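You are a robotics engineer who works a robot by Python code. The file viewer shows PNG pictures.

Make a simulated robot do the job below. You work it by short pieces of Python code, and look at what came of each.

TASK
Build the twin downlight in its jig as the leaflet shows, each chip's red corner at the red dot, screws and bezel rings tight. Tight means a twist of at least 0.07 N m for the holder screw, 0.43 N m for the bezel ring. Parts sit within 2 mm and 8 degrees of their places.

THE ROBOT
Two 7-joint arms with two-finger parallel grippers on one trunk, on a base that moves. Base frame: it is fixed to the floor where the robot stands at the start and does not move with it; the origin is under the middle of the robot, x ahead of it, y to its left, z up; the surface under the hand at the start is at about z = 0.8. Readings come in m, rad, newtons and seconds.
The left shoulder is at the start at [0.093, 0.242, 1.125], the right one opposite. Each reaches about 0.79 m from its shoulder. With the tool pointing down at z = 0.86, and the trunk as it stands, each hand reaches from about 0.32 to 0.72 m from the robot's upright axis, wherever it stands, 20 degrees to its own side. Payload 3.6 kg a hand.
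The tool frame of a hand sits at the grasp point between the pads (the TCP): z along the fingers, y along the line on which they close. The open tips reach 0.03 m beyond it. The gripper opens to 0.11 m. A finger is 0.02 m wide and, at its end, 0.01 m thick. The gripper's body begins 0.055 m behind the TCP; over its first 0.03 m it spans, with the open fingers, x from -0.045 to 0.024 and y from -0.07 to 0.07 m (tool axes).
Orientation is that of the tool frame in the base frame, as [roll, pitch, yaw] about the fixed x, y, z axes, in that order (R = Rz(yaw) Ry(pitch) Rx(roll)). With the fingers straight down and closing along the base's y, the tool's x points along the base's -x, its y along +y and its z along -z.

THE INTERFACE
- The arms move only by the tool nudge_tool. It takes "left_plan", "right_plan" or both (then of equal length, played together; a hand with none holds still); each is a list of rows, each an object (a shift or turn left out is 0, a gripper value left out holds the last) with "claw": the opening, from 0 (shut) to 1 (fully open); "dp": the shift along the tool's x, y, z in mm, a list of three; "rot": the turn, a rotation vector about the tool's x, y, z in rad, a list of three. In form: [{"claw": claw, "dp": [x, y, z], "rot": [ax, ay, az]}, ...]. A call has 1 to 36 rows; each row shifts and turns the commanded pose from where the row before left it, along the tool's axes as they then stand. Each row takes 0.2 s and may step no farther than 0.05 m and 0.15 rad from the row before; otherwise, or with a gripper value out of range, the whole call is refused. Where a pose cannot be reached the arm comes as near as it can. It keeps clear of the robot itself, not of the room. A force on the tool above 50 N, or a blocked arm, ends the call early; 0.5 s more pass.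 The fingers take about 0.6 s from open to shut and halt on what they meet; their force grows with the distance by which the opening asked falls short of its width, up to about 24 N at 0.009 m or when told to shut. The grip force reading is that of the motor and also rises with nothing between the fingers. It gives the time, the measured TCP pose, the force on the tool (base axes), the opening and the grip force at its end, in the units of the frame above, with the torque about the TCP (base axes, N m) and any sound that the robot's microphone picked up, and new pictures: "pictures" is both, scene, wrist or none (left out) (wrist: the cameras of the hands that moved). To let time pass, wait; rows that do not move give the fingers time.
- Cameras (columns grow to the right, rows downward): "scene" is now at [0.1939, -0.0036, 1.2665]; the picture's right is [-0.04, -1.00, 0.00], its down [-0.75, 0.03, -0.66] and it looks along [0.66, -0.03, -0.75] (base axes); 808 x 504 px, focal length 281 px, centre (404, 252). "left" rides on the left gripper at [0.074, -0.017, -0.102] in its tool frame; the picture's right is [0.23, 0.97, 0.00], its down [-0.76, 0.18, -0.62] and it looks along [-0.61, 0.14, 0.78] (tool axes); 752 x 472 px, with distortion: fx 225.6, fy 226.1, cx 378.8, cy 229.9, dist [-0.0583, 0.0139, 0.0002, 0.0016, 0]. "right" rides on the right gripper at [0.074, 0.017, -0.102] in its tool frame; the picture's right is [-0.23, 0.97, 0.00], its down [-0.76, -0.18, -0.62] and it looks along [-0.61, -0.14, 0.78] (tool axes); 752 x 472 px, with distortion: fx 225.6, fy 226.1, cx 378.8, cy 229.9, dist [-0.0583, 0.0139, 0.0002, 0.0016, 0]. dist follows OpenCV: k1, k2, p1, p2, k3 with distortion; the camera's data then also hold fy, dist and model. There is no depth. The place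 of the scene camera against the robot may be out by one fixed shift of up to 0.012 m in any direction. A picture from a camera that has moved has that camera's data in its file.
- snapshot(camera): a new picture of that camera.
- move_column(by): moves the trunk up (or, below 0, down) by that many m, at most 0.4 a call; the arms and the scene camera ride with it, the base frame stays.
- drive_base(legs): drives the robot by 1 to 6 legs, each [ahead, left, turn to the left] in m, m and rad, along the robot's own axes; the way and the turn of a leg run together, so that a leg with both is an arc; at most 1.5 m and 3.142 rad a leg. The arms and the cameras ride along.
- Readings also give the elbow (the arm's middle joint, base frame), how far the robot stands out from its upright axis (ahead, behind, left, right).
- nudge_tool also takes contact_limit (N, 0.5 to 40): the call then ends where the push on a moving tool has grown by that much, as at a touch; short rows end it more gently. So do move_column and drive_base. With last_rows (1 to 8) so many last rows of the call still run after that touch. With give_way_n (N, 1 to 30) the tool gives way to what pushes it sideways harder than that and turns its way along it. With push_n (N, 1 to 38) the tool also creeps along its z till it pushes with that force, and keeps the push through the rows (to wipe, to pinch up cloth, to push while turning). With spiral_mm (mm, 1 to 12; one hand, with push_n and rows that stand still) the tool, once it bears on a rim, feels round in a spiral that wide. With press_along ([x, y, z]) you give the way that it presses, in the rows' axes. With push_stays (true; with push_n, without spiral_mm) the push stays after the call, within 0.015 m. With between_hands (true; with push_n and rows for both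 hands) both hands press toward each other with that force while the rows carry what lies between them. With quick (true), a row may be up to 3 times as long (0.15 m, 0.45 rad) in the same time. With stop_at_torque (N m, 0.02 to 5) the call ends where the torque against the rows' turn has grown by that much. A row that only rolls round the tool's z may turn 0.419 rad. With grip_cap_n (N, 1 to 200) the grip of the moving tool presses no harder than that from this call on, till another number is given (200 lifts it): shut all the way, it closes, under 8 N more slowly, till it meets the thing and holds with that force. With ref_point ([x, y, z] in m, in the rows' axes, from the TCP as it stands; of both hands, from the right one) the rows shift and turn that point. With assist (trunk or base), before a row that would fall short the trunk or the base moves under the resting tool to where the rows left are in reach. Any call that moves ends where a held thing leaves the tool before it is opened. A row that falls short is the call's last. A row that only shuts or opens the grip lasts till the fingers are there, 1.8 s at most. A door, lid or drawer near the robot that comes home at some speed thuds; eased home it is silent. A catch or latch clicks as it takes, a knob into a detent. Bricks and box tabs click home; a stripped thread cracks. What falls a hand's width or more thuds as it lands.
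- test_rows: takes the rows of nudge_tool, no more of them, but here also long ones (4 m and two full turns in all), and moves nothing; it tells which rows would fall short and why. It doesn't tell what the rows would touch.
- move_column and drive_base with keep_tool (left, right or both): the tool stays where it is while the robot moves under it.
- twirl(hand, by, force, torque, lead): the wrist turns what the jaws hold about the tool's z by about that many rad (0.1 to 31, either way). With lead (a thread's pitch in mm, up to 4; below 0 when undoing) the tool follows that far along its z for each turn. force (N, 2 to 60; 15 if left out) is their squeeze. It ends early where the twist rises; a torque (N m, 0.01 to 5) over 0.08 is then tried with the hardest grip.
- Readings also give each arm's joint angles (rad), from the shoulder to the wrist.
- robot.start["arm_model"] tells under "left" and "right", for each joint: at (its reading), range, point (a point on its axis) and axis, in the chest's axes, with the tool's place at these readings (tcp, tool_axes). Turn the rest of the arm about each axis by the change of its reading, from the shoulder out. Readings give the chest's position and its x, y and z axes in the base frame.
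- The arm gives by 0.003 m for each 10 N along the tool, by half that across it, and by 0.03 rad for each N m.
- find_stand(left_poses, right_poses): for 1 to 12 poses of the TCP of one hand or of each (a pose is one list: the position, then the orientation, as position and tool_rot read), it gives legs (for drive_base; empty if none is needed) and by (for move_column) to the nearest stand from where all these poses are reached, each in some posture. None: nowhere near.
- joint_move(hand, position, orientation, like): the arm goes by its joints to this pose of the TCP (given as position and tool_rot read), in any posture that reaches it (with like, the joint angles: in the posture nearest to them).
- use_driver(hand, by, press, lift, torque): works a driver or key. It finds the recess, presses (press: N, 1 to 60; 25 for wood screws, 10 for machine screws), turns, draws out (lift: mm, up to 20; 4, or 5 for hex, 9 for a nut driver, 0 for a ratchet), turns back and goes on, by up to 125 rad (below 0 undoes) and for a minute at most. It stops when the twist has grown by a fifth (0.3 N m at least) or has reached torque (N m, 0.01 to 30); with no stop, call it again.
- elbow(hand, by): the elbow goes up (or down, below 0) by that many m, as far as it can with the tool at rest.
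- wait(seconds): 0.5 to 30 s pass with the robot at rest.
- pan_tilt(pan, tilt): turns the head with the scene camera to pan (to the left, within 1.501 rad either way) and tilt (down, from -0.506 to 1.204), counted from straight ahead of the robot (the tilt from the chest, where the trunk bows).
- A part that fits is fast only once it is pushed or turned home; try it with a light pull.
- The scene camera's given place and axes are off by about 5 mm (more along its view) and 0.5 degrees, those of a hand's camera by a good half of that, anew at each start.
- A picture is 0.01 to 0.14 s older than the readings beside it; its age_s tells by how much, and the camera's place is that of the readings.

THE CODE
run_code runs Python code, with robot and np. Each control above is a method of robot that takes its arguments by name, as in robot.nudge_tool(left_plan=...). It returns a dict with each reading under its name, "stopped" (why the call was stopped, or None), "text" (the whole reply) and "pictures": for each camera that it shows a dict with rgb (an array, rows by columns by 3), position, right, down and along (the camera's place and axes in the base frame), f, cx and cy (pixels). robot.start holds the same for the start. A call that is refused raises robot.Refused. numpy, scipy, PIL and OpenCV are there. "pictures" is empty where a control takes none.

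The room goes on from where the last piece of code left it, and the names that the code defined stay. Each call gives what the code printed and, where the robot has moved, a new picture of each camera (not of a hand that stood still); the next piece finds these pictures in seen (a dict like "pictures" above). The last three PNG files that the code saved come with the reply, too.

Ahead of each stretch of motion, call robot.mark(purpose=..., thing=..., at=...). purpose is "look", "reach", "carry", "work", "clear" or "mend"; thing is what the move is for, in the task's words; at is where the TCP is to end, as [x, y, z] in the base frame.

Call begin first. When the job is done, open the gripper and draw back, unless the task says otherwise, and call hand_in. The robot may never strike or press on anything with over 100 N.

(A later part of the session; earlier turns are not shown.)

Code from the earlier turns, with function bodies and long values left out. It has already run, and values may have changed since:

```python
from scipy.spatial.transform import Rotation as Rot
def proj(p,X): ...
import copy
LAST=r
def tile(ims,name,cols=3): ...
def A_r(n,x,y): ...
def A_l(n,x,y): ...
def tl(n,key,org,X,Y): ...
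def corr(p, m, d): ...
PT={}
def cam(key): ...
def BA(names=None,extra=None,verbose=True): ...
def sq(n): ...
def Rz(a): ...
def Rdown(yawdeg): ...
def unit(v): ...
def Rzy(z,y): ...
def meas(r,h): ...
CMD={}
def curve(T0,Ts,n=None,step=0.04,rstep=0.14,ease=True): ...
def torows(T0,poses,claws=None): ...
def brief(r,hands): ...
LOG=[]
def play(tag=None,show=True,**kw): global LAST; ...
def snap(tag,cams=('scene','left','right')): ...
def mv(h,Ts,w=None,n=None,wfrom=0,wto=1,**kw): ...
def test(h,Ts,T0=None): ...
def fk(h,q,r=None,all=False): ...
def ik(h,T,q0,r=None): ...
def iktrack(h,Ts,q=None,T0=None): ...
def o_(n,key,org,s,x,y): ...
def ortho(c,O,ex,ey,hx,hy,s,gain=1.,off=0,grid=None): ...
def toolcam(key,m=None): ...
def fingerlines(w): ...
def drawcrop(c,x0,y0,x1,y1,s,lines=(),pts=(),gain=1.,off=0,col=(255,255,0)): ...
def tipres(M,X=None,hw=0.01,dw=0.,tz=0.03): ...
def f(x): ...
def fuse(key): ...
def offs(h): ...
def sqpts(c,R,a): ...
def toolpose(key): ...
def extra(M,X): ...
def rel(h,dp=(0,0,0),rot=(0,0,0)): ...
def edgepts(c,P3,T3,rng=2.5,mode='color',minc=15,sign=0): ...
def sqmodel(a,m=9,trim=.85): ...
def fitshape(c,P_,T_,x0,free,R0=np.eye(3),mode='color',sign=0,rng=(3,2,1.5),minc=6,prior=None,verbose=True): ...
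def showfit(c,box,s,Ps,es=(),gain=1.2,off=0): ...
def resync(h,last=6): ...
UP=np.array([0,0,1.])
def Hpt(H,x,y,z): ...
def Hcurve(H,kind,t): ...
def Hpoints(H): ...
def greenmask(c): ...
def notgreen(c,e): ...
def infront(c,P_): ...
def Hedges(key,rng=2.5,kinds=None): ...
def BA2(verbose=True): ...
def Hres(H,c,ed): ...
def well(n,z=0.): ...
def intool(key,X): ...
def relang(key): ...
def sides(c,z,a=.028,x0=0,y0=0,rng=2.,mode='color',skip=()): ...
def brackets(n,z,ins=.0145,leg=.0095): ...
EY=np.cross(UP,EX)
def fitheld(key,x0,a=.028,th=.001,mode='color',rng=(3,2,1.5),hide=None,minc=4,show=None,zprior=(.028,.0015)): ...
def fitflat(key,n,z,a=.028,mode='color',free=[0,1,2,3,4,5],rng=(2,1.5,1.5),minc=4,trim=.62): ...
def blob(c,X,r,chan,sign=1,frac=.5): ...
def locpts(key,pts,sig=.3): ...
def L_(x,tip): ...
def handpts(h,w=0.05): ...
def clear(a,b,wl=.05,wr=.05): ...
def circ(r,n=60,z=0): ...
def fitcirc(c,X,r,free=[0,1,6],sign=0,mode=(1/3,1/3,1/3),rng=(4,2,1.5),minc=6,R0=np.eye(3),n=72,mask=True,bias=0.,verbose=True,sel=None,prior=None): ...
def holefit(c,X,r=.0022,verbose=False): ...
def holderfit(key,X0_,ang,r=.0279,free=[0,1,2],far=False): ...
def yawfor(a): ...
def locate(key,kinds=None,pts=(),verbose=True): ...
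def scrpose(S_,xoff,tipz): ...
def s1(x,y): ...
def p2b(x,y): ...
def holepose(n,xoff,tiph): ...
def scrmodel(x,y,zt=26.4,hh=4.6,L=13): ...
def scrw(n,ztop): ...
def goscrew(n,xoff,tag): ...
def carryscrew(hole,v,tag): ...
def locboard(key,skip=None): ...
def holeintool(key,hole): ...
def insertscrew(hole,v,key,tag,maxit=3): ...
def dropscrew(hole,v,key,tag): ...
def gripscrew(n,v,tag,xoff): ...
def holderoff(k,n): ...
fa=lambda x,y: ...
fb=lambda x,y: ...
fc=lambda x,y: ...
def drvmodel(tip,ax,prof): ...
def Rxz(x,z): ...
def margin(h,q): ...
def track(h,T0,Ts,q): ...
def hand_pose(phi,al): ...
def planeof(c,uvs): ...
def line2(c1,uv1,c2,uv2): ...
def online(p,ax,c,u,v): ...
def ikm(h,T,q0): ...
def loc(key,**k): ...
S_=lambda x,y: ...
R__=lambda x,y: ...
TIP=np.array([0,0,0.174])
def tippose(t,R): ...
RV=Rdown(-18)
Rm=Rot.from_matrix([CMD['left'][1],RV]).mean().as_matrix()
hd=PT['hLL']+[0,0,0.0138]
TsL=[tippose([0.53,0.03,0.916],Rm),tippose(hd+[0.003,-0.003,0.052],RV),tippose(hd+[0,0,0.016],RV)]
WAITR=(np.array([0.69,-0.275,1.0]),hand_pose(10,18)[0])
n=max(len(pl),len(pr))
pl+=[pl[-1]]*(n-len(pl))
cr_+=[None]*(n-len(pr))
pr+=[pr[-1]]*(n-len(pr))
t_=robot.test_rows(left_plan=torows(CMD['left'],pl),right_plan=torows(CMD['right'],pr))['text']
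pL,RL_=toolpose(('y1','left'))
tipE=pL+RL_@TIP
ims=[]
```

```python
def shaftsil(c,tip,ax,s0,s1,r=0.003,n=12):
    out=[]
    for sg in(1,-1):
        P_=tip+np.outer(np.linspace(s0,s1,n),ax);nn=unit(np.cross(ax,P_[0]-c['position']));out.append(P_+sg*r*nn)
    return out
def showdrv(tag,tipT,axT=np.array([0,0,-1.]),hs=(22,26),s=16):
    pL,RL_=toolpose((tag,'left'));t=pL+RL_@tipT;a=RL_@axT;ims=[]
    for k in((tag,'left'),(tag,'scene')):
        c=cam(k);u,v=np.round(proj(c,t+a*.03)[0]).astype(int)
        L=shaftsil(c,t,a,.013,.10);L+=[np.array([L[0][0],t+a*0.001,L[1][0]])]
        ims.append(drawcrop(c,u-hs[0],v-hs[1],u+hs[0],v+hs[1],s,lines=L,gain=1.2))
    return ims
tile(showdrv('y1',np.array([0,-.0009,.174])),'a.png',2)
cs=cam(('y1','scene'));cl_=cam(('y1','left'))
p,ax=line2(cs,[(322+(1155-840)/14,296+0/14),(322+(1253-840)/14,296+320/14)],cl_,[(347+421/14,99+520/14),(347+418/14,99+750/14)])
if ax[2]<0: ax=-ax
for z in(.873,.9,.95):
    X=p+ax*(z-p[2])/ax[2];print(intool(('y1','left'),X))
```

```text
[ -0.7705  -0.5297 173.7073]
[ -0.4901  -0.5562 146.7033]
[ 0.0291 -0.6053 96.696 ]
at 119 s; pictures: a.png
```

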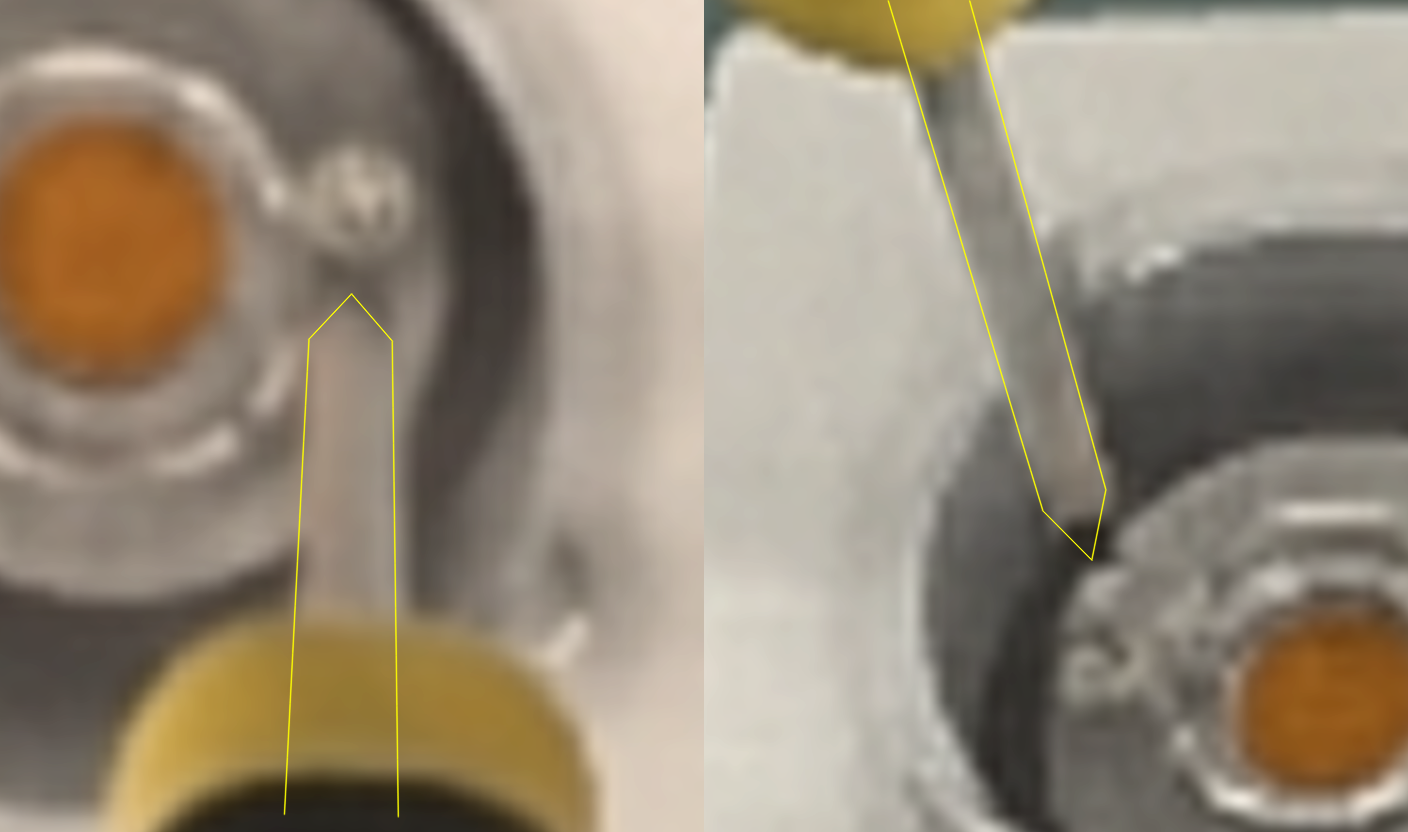

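```python
TIP=np.array([-.0008,-.0005,.174])
def aim(tag,target,gain=0.9,rg=1.0,yaw=None):
    """pose to command so that the tip comes to target with z straight down, judged from picture tag"""
    pL,RL_=toolpose((tag,'left'))
    w=np.cross(RL_[:,2],-UP);dR=Rot.from_rotvec(w).as_matrix()
    Rn=dR@RL_;pn=target-Rn@TIP
    d=pn-pL;print('tip off',np.round((pL+RL_@TIP-target)*1e3,2),'tilt',np.round(w,4),'shift',np.round(d*1e3,2))
    d=d*[gain,gain,1]
    return (CMD['left'][0]+d,Rot.from_rotvec(w*rg).as_matrix()@CMD['left'][1])
T=aim('y1',hd+[0,0,.0065],rg=0.8)
robot.mark(purpose='reach',thing='holder screw 1',at=[float(x) for x in T[0]])
r=play('y2',left=mv('left',[T],n=2))
loc(('y2','scene'));loc(('y2','left'))
aim('y2',hd+[0,0,.0065])
tile(showdrv('y2',TIP),'a.png',2)
```

```text
tip off [ 3.11 -0.63  9.2 ] tilt [ 0.0016  0.0095 -0.    ] shift [-1.45  0.36 -9.18]
t 119.3 stopped: None
left pos [0.4678 0.0924 1.038 ] err mm [1.5 1.  0.2] rot err [ 0.0044 -0.0052 -0.0025] F [-0.7, 0.3, -1.0] T [-0.01, 0.0, -0.02] w 0.0289 g 24.2 q [2.168, 0.454, -1.637, 2.07, 2.506, -1.819, 1.642]
  > left joints allow a turn about the tool's z of: [5.236, -2.094]
locate ('y2', 'scene') [ 0.17 -0.49 -0.26 -0.82  1.13  4.59] {'rimL': 63, 'rimR': 67, 'pN': 25, 'pF': 24, 'pL': 12, 'pR': 12} med px 0.09
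locate ('y2', 'left') [-0.57 -0.78 -0.28  0.76  0.86  4.56] {'rimL': 55, 'rimR': 65, 'pN': 25, 'pF': 14, 'pL': 12, 'pR': 12} med px 0.08
tip off [-0.88  0.09  0.69] tilt [-0.0053 -0.0025  0.    ] shift [ 0.44  0.83 -0.69]
at 119 s; pictures: scene, left, a.png
```

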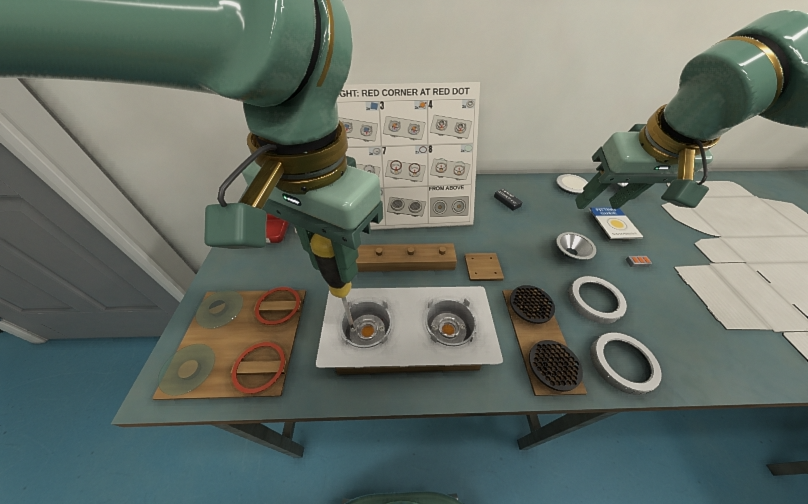

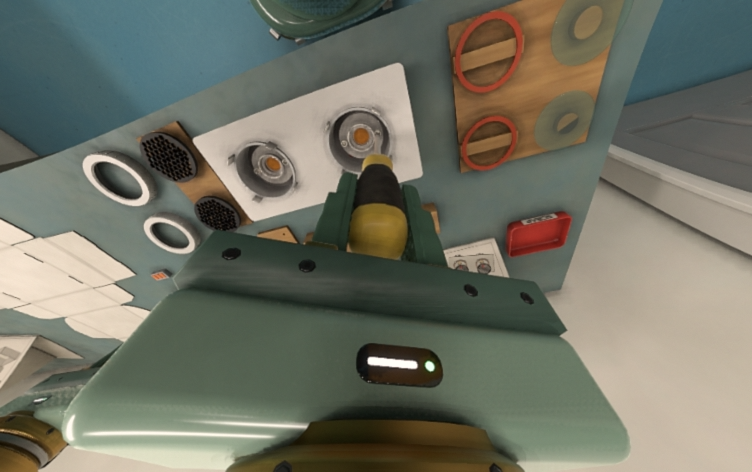

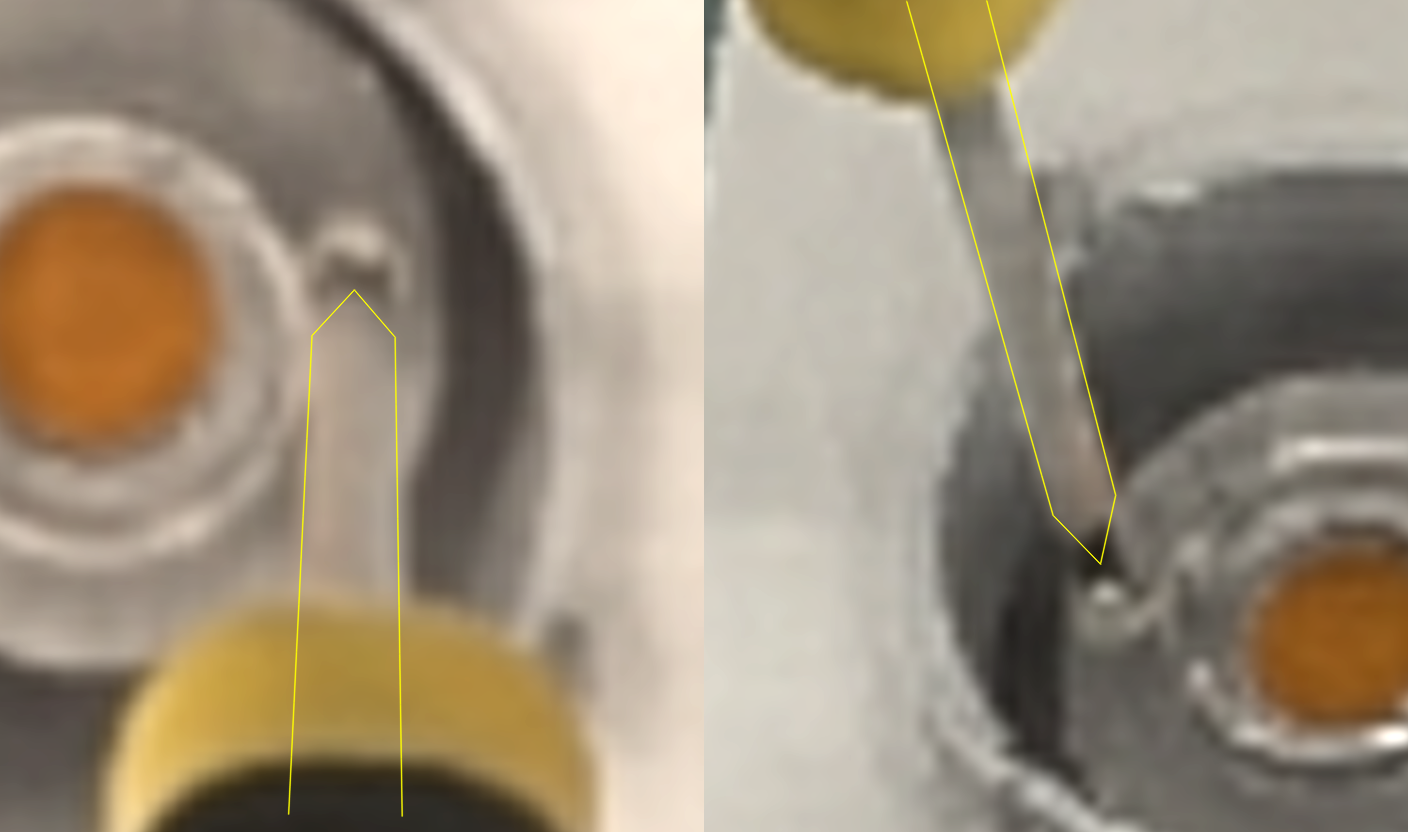

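```python
def after(r,h,tag):
    global LAST
    LAST=r;CMD[h]=list(meas(r,h));LOG.append((tag,copy.deepcopy(CMD),r));brief(r,[h]);snap(tag)
robot.mark(purpose='work',thing='holder screw 1',at=[float(x) for x in CMD['left'][0]-[0,0,.011]])
r=robot.use_driver(hand='left',by=60,press=10,lift=4,torque=0.12)
after(r,'left','y3')
print({k:v for k,v in r.items() if not k.startswith(('left_','right_','pictures','text'))})
```

```text
t 180.4 stopped: None
left pos [0.4694 0.0913 1.0321] err mm [0. 0. 0.] rot err [0. 0. 0.] F [0.0, -0.4, -1.0] T [0.02, 0.0, -0.02] w 0.0289 g 23.6 q [1.669, 0.387, -1.14, 2.072, 2.69, -2.532, -2.374]
  > turned: 17.942
{'stopped': None, 'time': 180.4, 'trunk travel left (down, up)': [-0.246, 0.517], 'robot x, y, heading': [0.1022, -0.0501, 0.209], 'stands out': [0.555, 0.324, 0.402, 0.584], 'chest position': [0.1729, -0.0356, 1.1333], 'chest axes': [[0.9595, 0.1982, -0.2002], [-0.2023, 0.9793, 0.0001], [0.1961, 0.0404, 0.9798]], 'head pan, tilt': [-0.042, 0.85], 'turned': 17.942}
at 180 s; pictures: scene, left
```

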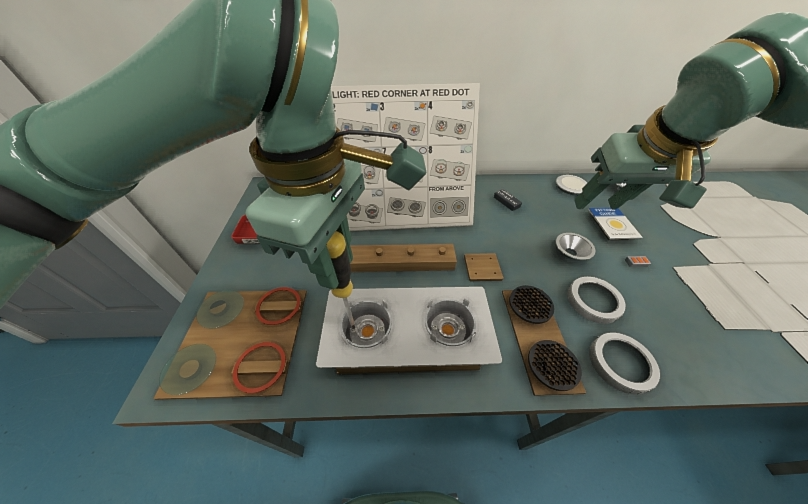

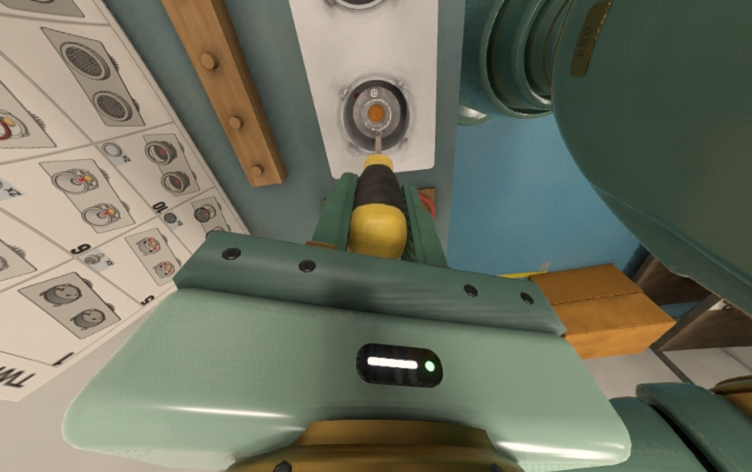

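```python
print(r['text'][-600:])
loc(('y3','scene'));loc(('y3','left'))
aim('y3',hd+[0,0,.0])
tile(showdrv('y3',TIP),'a.png',2)
```

```text
.9999]
right_tool_rot: [-3.141, 0.315, -2.97]
right_contact_force: [0.7, 0.1, -0.1]
right_wrist_torque: [-0.01, -0.02, 0.04]
right_gripper_width: 0.0464
right_grip_force: 0.1
right_joint angles: [2.232, 1.124, -1.974, 1.908, -2.061, 1.546, -2.787]
right_elbow: [0.4428, -0.5009, 1.1896]
trunk travel left (down, up): [-0.246, 0.517]
robot x, y, heading: [0.1022, -0.0501, 0.209]
stands out: [0.555, 0.324, 0.402, 0.584]
chest position: [0.1729, -0.0356, 1.1333]
chest axes: [[0.9595, 0.1982, -0.2002], [-0.2023, 0.9793, 0.0001], [0.1961, 0.0404, 0.9798]]
head pan, tilt: [-0.042, 0.85]
turned: 17.942
locate ('y3', 'scene') [ 0.16 -0.56 -0.29 -0.51  0.67  4.3 ] {'rimL': 62, 'rimR': 67, 'pN': 25, 'pF': 23, 'pL': 12, 'pR': 12} med px 0.09
locate ('y3', 'left') [-0.25  0.53 -0.83  0.14  0.22  3.81] {'rimL': 66, 'rimR': 3, 'pN': 15, 'pF': 16, 'pL': 5} med px 0.07
tip off [ 1.47 -0.46  1.04] tilt [ 0.0152 -0.0015  0.    ] shift [-1.74 -2.19 -1.03]
at 180 s; pictures: a.png
```

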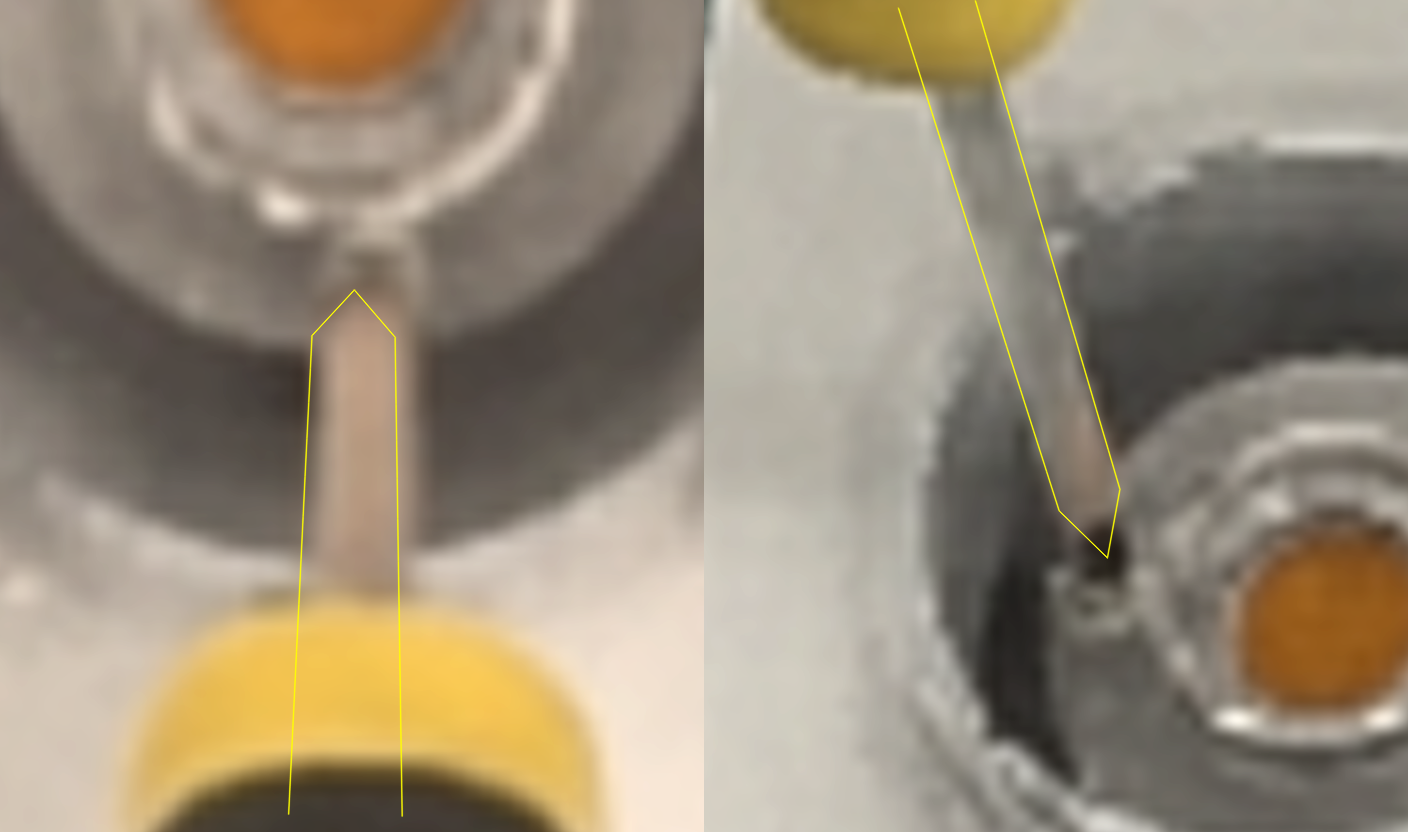

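```python
r=robot.use_driver(hand='left',by=60,press=10,lift=4,torque=0.12)
after(r,'left','y4')
loc(('y4','scene'));loc(('y4','left'))
aim('y4',hd+[0,0,.0])
tile(showdrv('y4',TIP),'a.png',2)
```

```text
t 201.3 stopped: the twist has grown
left pos [0.4704 0.0918 1.0265] err mm [0. 0. 0.] rot err [0. 0. 0.] F [-0.3, 0.9, -1.4] T [-0.02, -0.03, 0.02] w 0.0289 g 23.6 q [1.798, 0.426, -1.307, 2.075, 2.534, -2.257, -1.599]
  > turned: 8.36
  > stopped: the twist has grown
locate ('y4', 'scene') [ 0.51 -0.76 -0.26 -0.6   0.95  5.31] {'rimL': 64, 'rimR': 67, 'pN': 25, 'pF': 21, 'pL': 12, 'pR': 12} med px 0.1
locate ('y4', 'left') [-0.64 -0.35 -0.85  0.4  -0.16  3.89] {'rimL': 62, 'rimR': 43, 'pN': 21, 'pF': 14, 'pL': 7, 'pR': 3} med px 0.06
tip off [ 1.7   0.41 -4.95] tilt [ 0.0005  0.0052 -0.    ] shift [-0.81 -0.49  4.95]
at 201 s; pictures: scene, left, a.png
```

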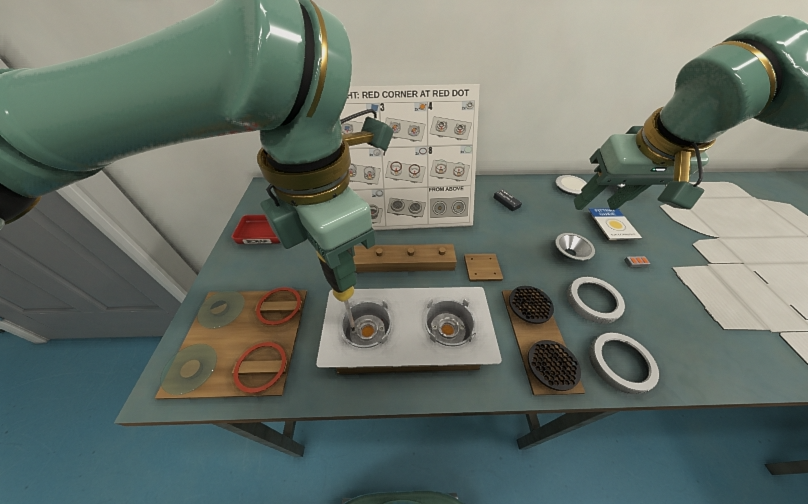

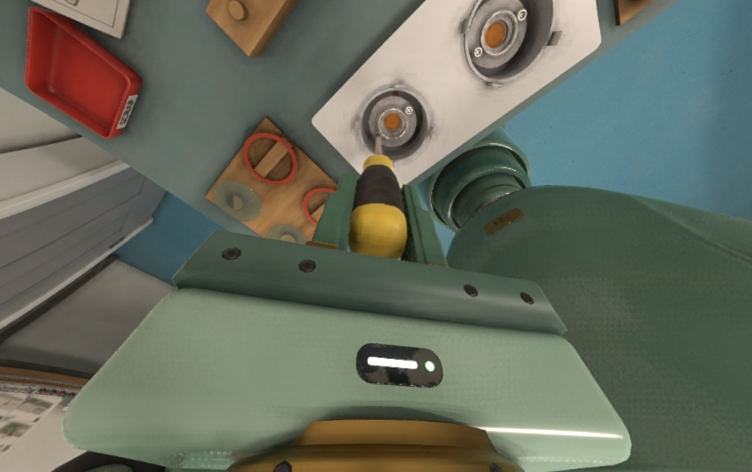

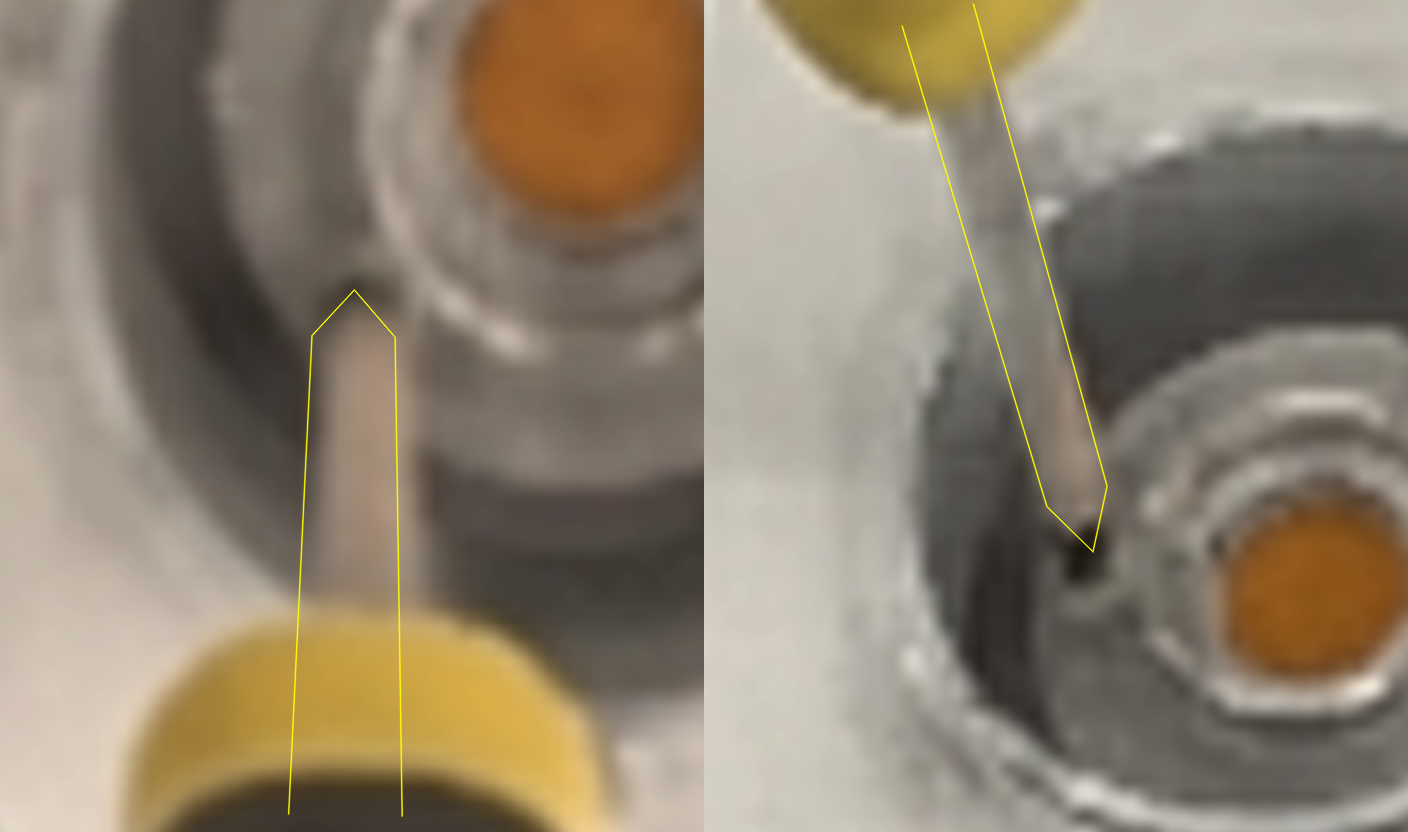

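```python
pL,RL_=toolpose(('y4','left'));z=(pL+RL_@TIP)[2]
TIP=RL_.T@(np.r_[PT['hLL'][:2],z]-pL);print(TIP)
def nexts(tag,k,zc,mid=None):
    hd=PT[k]+[0,0,.0138]
    T=aim(tag,hd+[0,0,.006],gain=1.0)
    p0,R0=CMD['left'];pL,RL_=toolpose((tag,'left'));zt=(pL+RL_@TIP)[2]
    up=zc-zt
    Ts=[(p0+[0,0,min(up,.012)*.8],R0),(p0*.8+T[0]*.2+[0,0,0],T[1]),(p0*.2+T[0]*.8,T[1]),T]
    Ts[1][0][2]=p0[2]+up;Ts[2][0][2]=p0[2]+up
    return hd,Ts
hd,Ts=nexts('y4','hLR',0.867)
poses,_=mv('left',Ts,n=6);print(np.round([p+R@TIP for p,R in poses],4))
robot.mark(purpose='reach',thing='holder screw 2',at=[float(x) for x in Ts[-1][0]])
r=play('y5',left=(poses,None))
loc(('y5','scene'));loc(('y5','left'))
aim('y5',hd+[0,0,.006])
tile(showdrv('y5',TIP),'a.png',2)
```

```text
[-0.0018  0.0009  0.174 ]
tip off [ -8.57  43.27 -10.95] tilt [ 0.0005  0.0052 -0.    ] shift [  9.47 -43.35  10.94]
[[0.4693 0.0922 0.8602]
 [0.47   0.0855 0.8672]
 [0.4721 0.075  0.8674]
 [0.4745 0.064  0.8674]
 [0.4768 0.0537 0.8664]
 [0.4778 0.0489 0.8634]]
t 202.8 stopped: None
left pos [0.4788 0.0497 1.0375] err mm [-1.1  1.3  0.1] rot err [-0.0011 -0.0059  0.    ] F [-0.4, 0.1, -0.7] T [-0.02, 0.01, -0.02] w 0.0289 g 23.7 q [1.859, 0.286, -1.325, 1.969, 2.545, -2.236, -1.571]
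  > left joints allow a turn about the tool's z of: [1.92, -5.585]
locate ('y5', 'scene') [ 0.18 -0.29 -0.19 -2.04  0.53  4.  ] {'rimL': 65, 'rimR': 67, 'pN': 25, 'pF': 22, 'pL': 12, 'pR': 12} med px 0.09
locate ('y5', 'left') [-0.78  0.44  0.32  0.45  0.37  4.11] {'rimL': 45, 'rimR': 68, 'pN': 18, 'pF': 19, 'pL': 7, 'pR': 7} med px 0.05
tip off [0.08 2.2  0.24] tilt [-0.0002  0.0051  0.    ] shift [ 0.81 -2.17 -0.24]
at 203 s; pictures: scene, left, a.png
```

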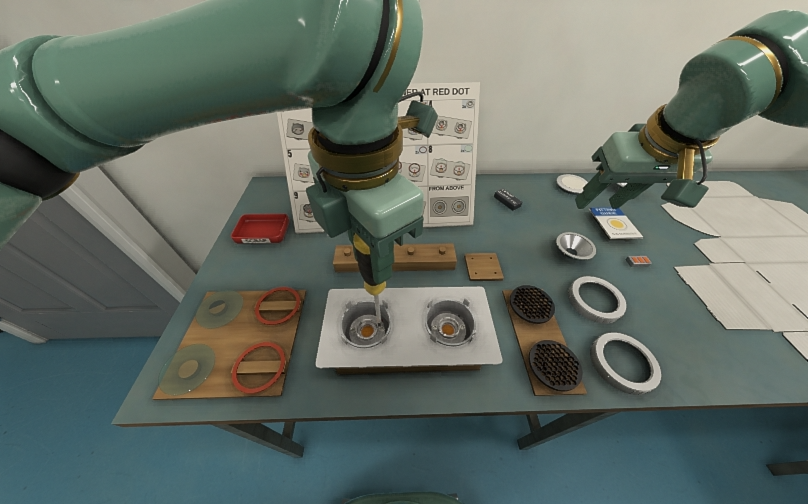

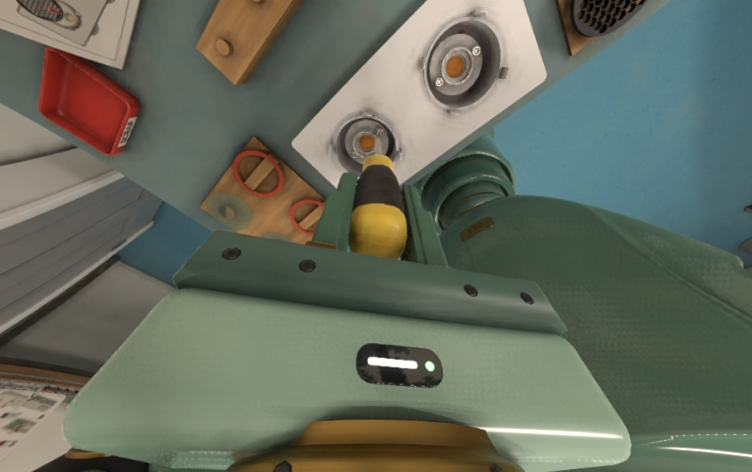

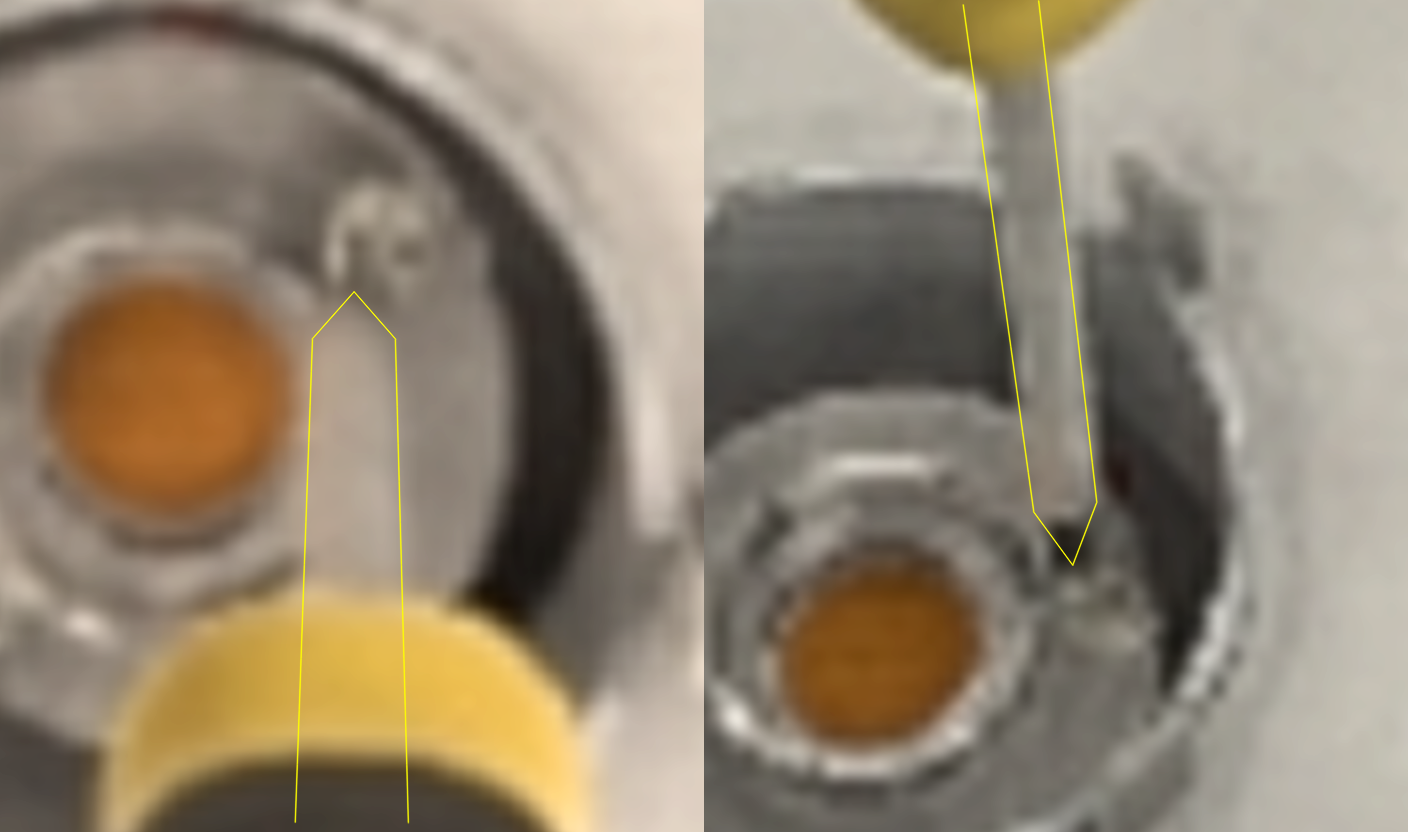

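```python
p0,R0=CMD['left']
r=play('y6',left=([(p0+[0,-0.002,0],R0)],None))
loc(('y6','scene'));loc(('y6','left'))
aim('y6',hd+[0,0,.006])
pL,RL_=toolpose(('y6','left'));off=(pL+RL_@TIP-hd)[:2]
if np.linalg.norm(off)<0.0014:
    robot.mark(purpose='work',thing='holder screw 2',at=[float(x) for x in CMD['left'][0]-[0,0,.011]])
    r=robot.use_driver(hand='left',by=60,press=10,lift=4,torque=0.12)
    after(r,'left','y7')
    loc(('y7','scene'));loc(('y7','left'))
    aim('y7',hd+[0,0,.0])
    tile(showdrv('y7',TIP),'a.png',2)
```

```text
t 203.3 stopped: None
left pos [0.4777 0.0471 1.0384] err mm [-2.2  0.7  1. ] rot err [-0.0011 -0.0059  0.    ] F [0.5, -1.3, -0.3] T [-0.02, -0.02, -0.03] w 0.0289 g 24.0 q [1.861, 0.281, -1.325, 1.967, 2.545, -2.234, -1.569]
  > left joints allow a turn about the tool's z of: [1.92, -5.585]
locate ('y6', 'scene') [ 0.13 -0.39 -0.22 -1.59  0.34  4.22] {'rimL': 62, 'rimR': 66, 'pN': 25, 'pF': 22, 'pL': 12, 'pR': 12} med px 0.09
locate ('y6', 'left') [-0.39  0.44 -0.97  0.44  0.09  3.24] {'rimL': 43, 'rimR': 67, 'pN': 19, 'pF': 19, 'pL': 7, 'pR': 7} med px 0.04
tip off [ 0.16 -0.2   0.14] tilt [ 0.0007  0.0063 -0.    ] shift [ 0.93  0.09 -0.15]
t 267.1 stopped: None
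left pos [0.4762 0.0506 1.0323] err mm [0. 0. 0.] rot err [0. 0. 0.] F [-0.2, 0.0, -1.4] T [-0.02, 0.02, -0.02] w 0.0289 g 23.6 q [1.644, 0.234, -1.122, 1.993, 2.705, -2.628, -2.653]
  > turned: 13.84
locate ('y7', 'scene') [ 0.06 -0.83 -0.21 -1.16  0.32  4.49] {'rimL': 64, 'rimR': 66, 'pN': 25, 'pF': 22, 'pL': 12, 'pR': 12} med px 0.09
locate ('y7', 'left') [-0.01 -0.19 -0.02 -0.53  0.58  6.92] {'rimL': 50, 'rimR': 48, 'pN': 18, 'pF': 18, 'pL': 5} med px 0.06
tip off [0.81 1.56 1.5 ] tilt [ 0.0184  0.0079 -0.    ] shift [ 0.57 -4.76 -1.5 ]
at 267 s; pictures: scene, left, a.png
```

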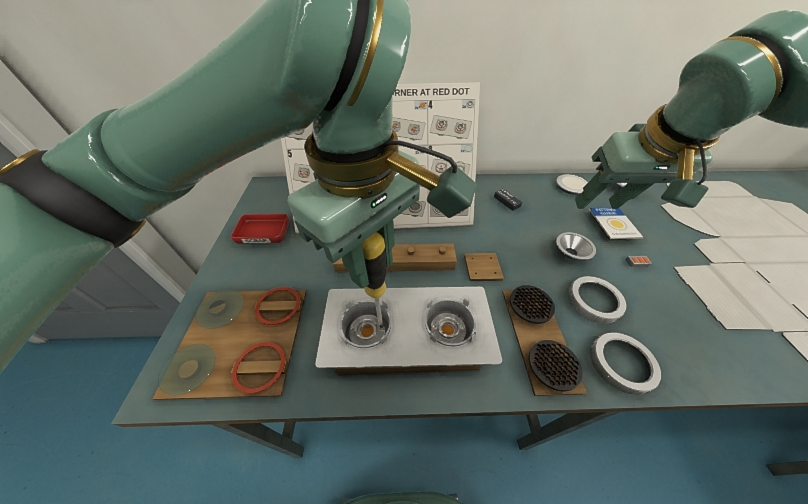

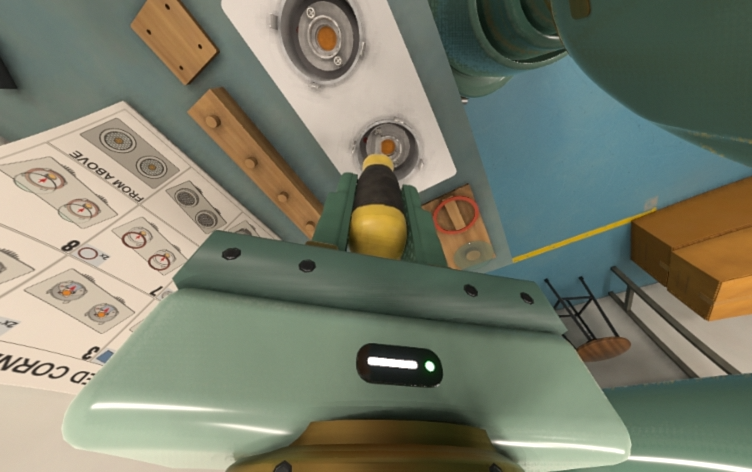

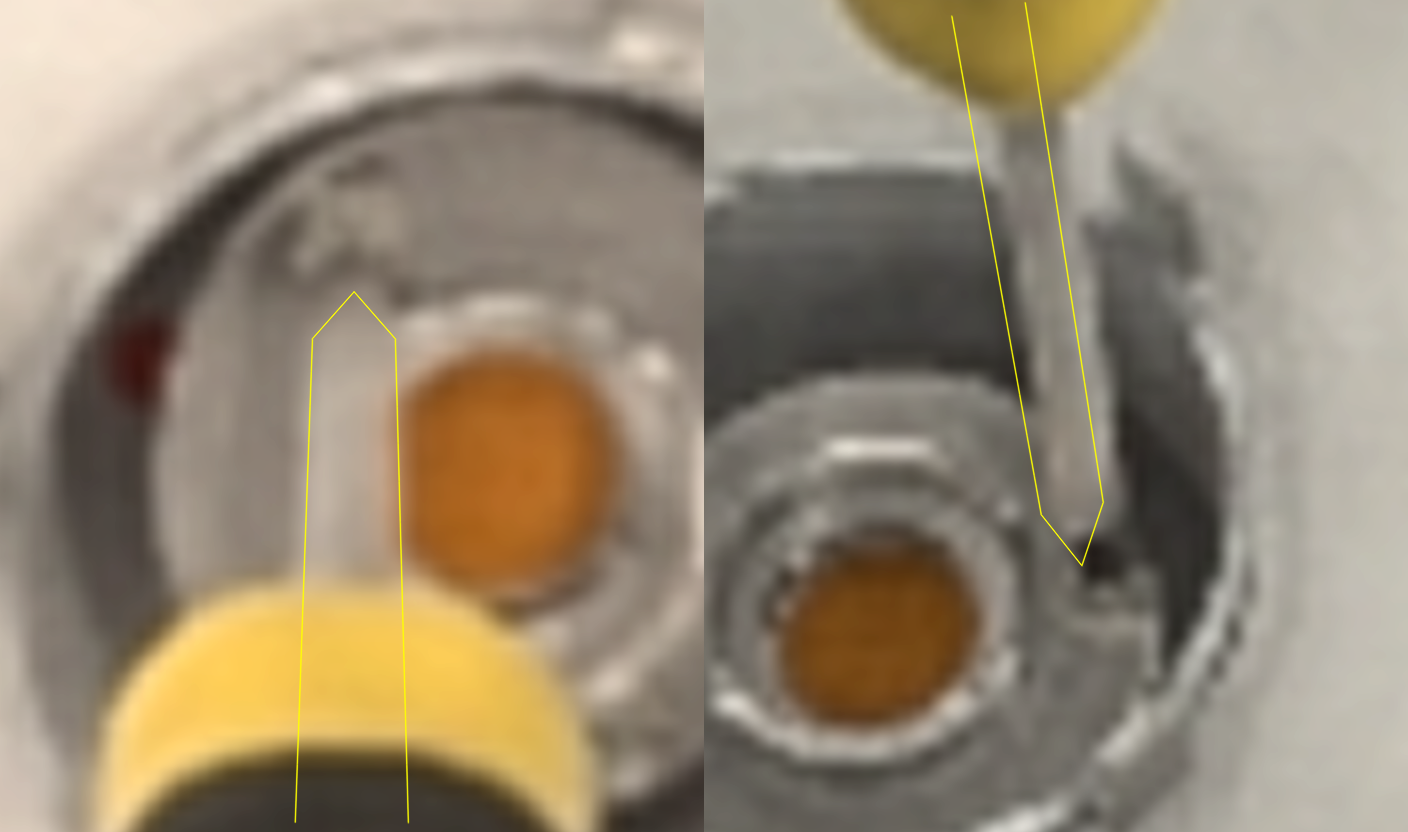

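```python
r=robot.use_driver(hand='left',by=60,press=10,lift=4,torque=0.12)
after(r,'left','y8')
loc(('y8','scene'));loc(('y8','left'))
aim('y8',hd+[0,0,.0])
tile(showdrv('y8',TIP),'a.png',2)
```

```text
t 300.1 stopped: the twist has grown
left pos [0.4778 0.0495 1.0252] err mm [0. 0. 0.] rot err [0. 0. 0.] F [0.1, 0.8, -1.2] T [-0.03, 0.04, 0.03] w 0.0289 g 23.7 q [2.145, 0.311, -1.651, 1.972, 2.464, -1.773, 0.288]
  > turned: 12.025
  > stopped: the twist has grown
locate ('y8', 'scene') [ 0.13 -0.8  -0.1  -1.18  0.53  4.55] {'rimL': 63, 'rimR': 67, 'pN': 25, 'pF': 21, 'pL': 12, 'pR': 12} med px 0.1
locate ('y8', 'left') [-0.35 -1.04 -0.32 -0.59  0.28  6.89] {'rimL': 67, 'pN': 14, 'pF': 18, 'pL': 10} med px 0.07
tip off [ 0.92 -1.18 -5.23] tilt [-0.0006 -0.007   0.    ] shift [-2.14  1.28  5.23]
at 300 s; pictures: scene, left, a.png
```

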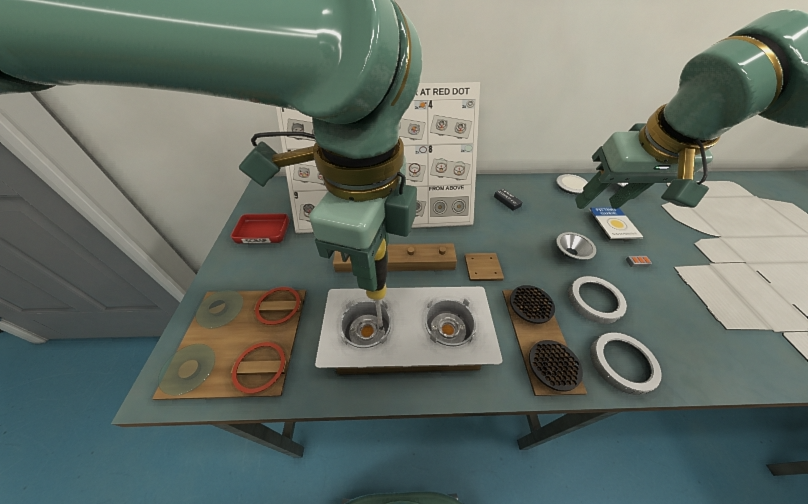

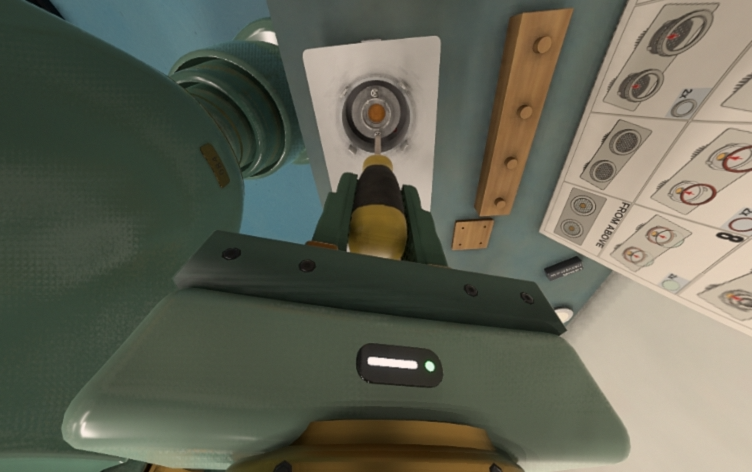

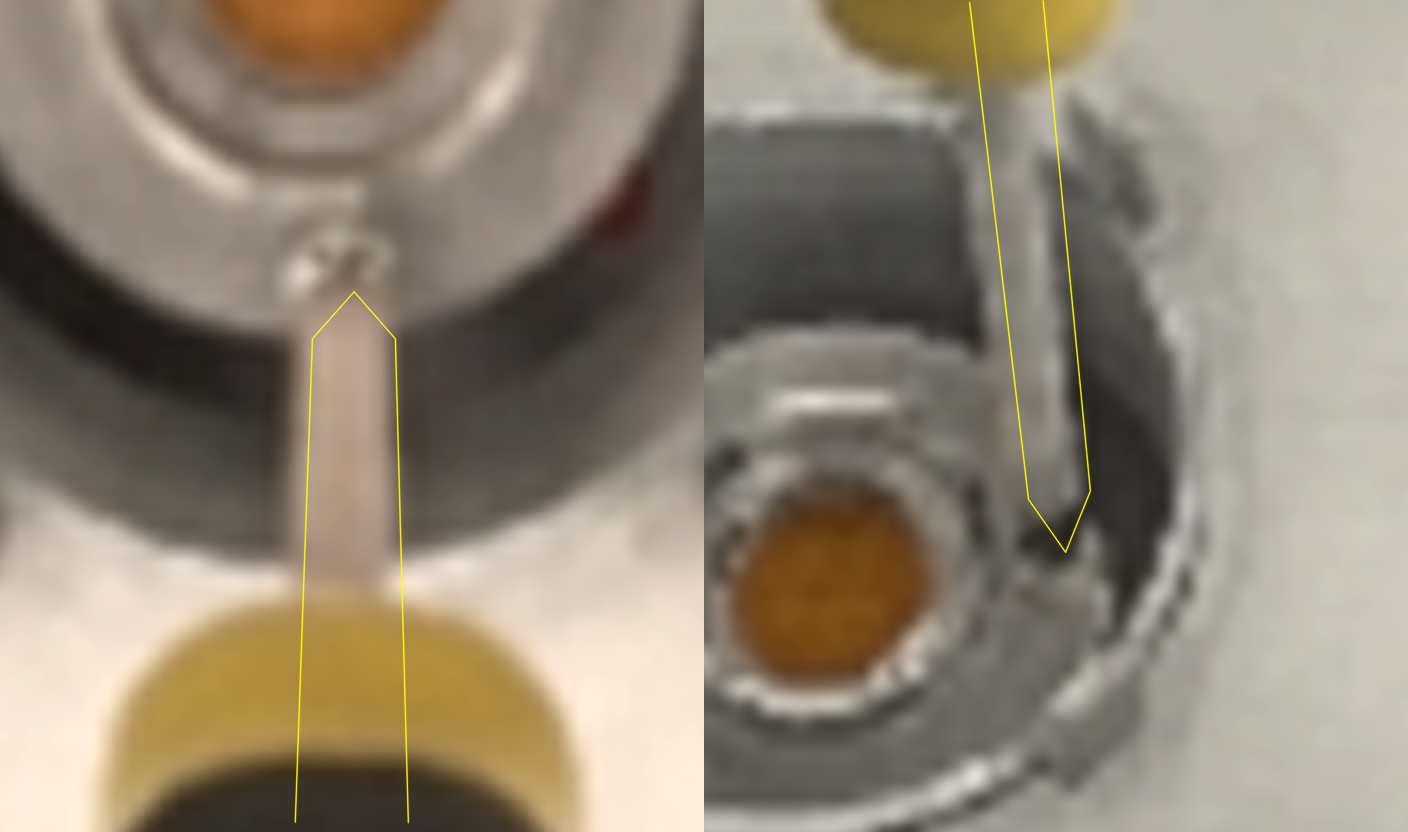

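```python
def retip(tag,k):
    global TIP
    pL,RL_=toolpose((tag,'left'));z=(pL+RL_@TIP)[2]
    TIP=RL_.T@(np.r_[PT[k][:2],z]-pL);print('TIP',TIP)
retip('y8','hLR')
hd=PT['hRL']+[0,0,.0138]
T=aim('y8',hd+[0,0,.006]-0.001*EY,gain=1.0)
p0,R0=CMD['left']
Ts=[(p0+[0,0,.022],R0),(p0*.88+T[0]*.12,T[1]),(p0*.12+T[0]*.88,T[1]),(T[0]+[0,0,.016],T[1]),T]
Ts[1][0][2]=p0[2]+.042;Ts[2][0][2]=p0[2]+.042
poses,_=mv('left',Ts,n=8);print(np.round([p+R@TIP for p,R in poses],4))
robot.mark(purpose='reach',thing='holder screw 3',at=[float(x) for x in T[0]])
r=play('y9',left=(poses,None))
loc(('y9','scene'));loc(('y9','left'))
aim('y9',hd+[0,0,.006])
tile(showdrv('y9',TIP),'a.png',2)
```

```text
TIP [-0.0007 -0.0001  0.174 ]
tip off [-16.58  83.72 -11.23] tilt [-0.0006 -0.007   0.    ] shift [ 15.36 -83.62  11.23]
[[ 0.4766  0.0489  0.8645]
 [ 0.4778  0.0456  0.8856]
 [ 0.4808  0.0327  0.8932]
 [ 0.4846  0.0121  0.8932]
 [ 0.4888 -0.0105  0.8932]
 [ 0.4919 -0.0276  0.892 ]
 [ 0.4932 -0.0348  0.8728]
 [ 0.4932 -0.0348  0.8624]]
t 302.0 stopped: None
left pos [ 0.493  -0.0349  1.0369] err mm [-0.2 -0.8  0.5] rot err [ 0.0002 -0.0042 -0.    ] F [-1.1, -0.3, -1.1] T [0.01, -0.01, 0.0] w 0.0289 g 23.9 q [2.178, 0.037, -1.641, 1.73, 2.501, -1.759, 0.307]
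  > left joints allow a turn about the tool's z of: [4.014, -3.142]
locate ('y9', 'scene') [ 0.22 -0.52 -0.25 -1.64  0.42  4.15] {'rimL': 66, 'rimR': 67, 'pN': 25, 'pF': 22, 'pL': 12, 'pR': 12} med px 0.09
locate ('y9', 'left') [ 0.42 -0.22 -0.31 -0.18 -0.53  4.39] {'rimL': 33, 'rimR': 53, 'pN': 18, 'pF': 19} med px 0.08
tip off [ 0.57 -1.22  0.7 ] tilt [-0.0003  0.0054  0.    ] shift [ 0.37  1.27 -0.7 ]
at 302 s; pictures: scene, left, a.png
```

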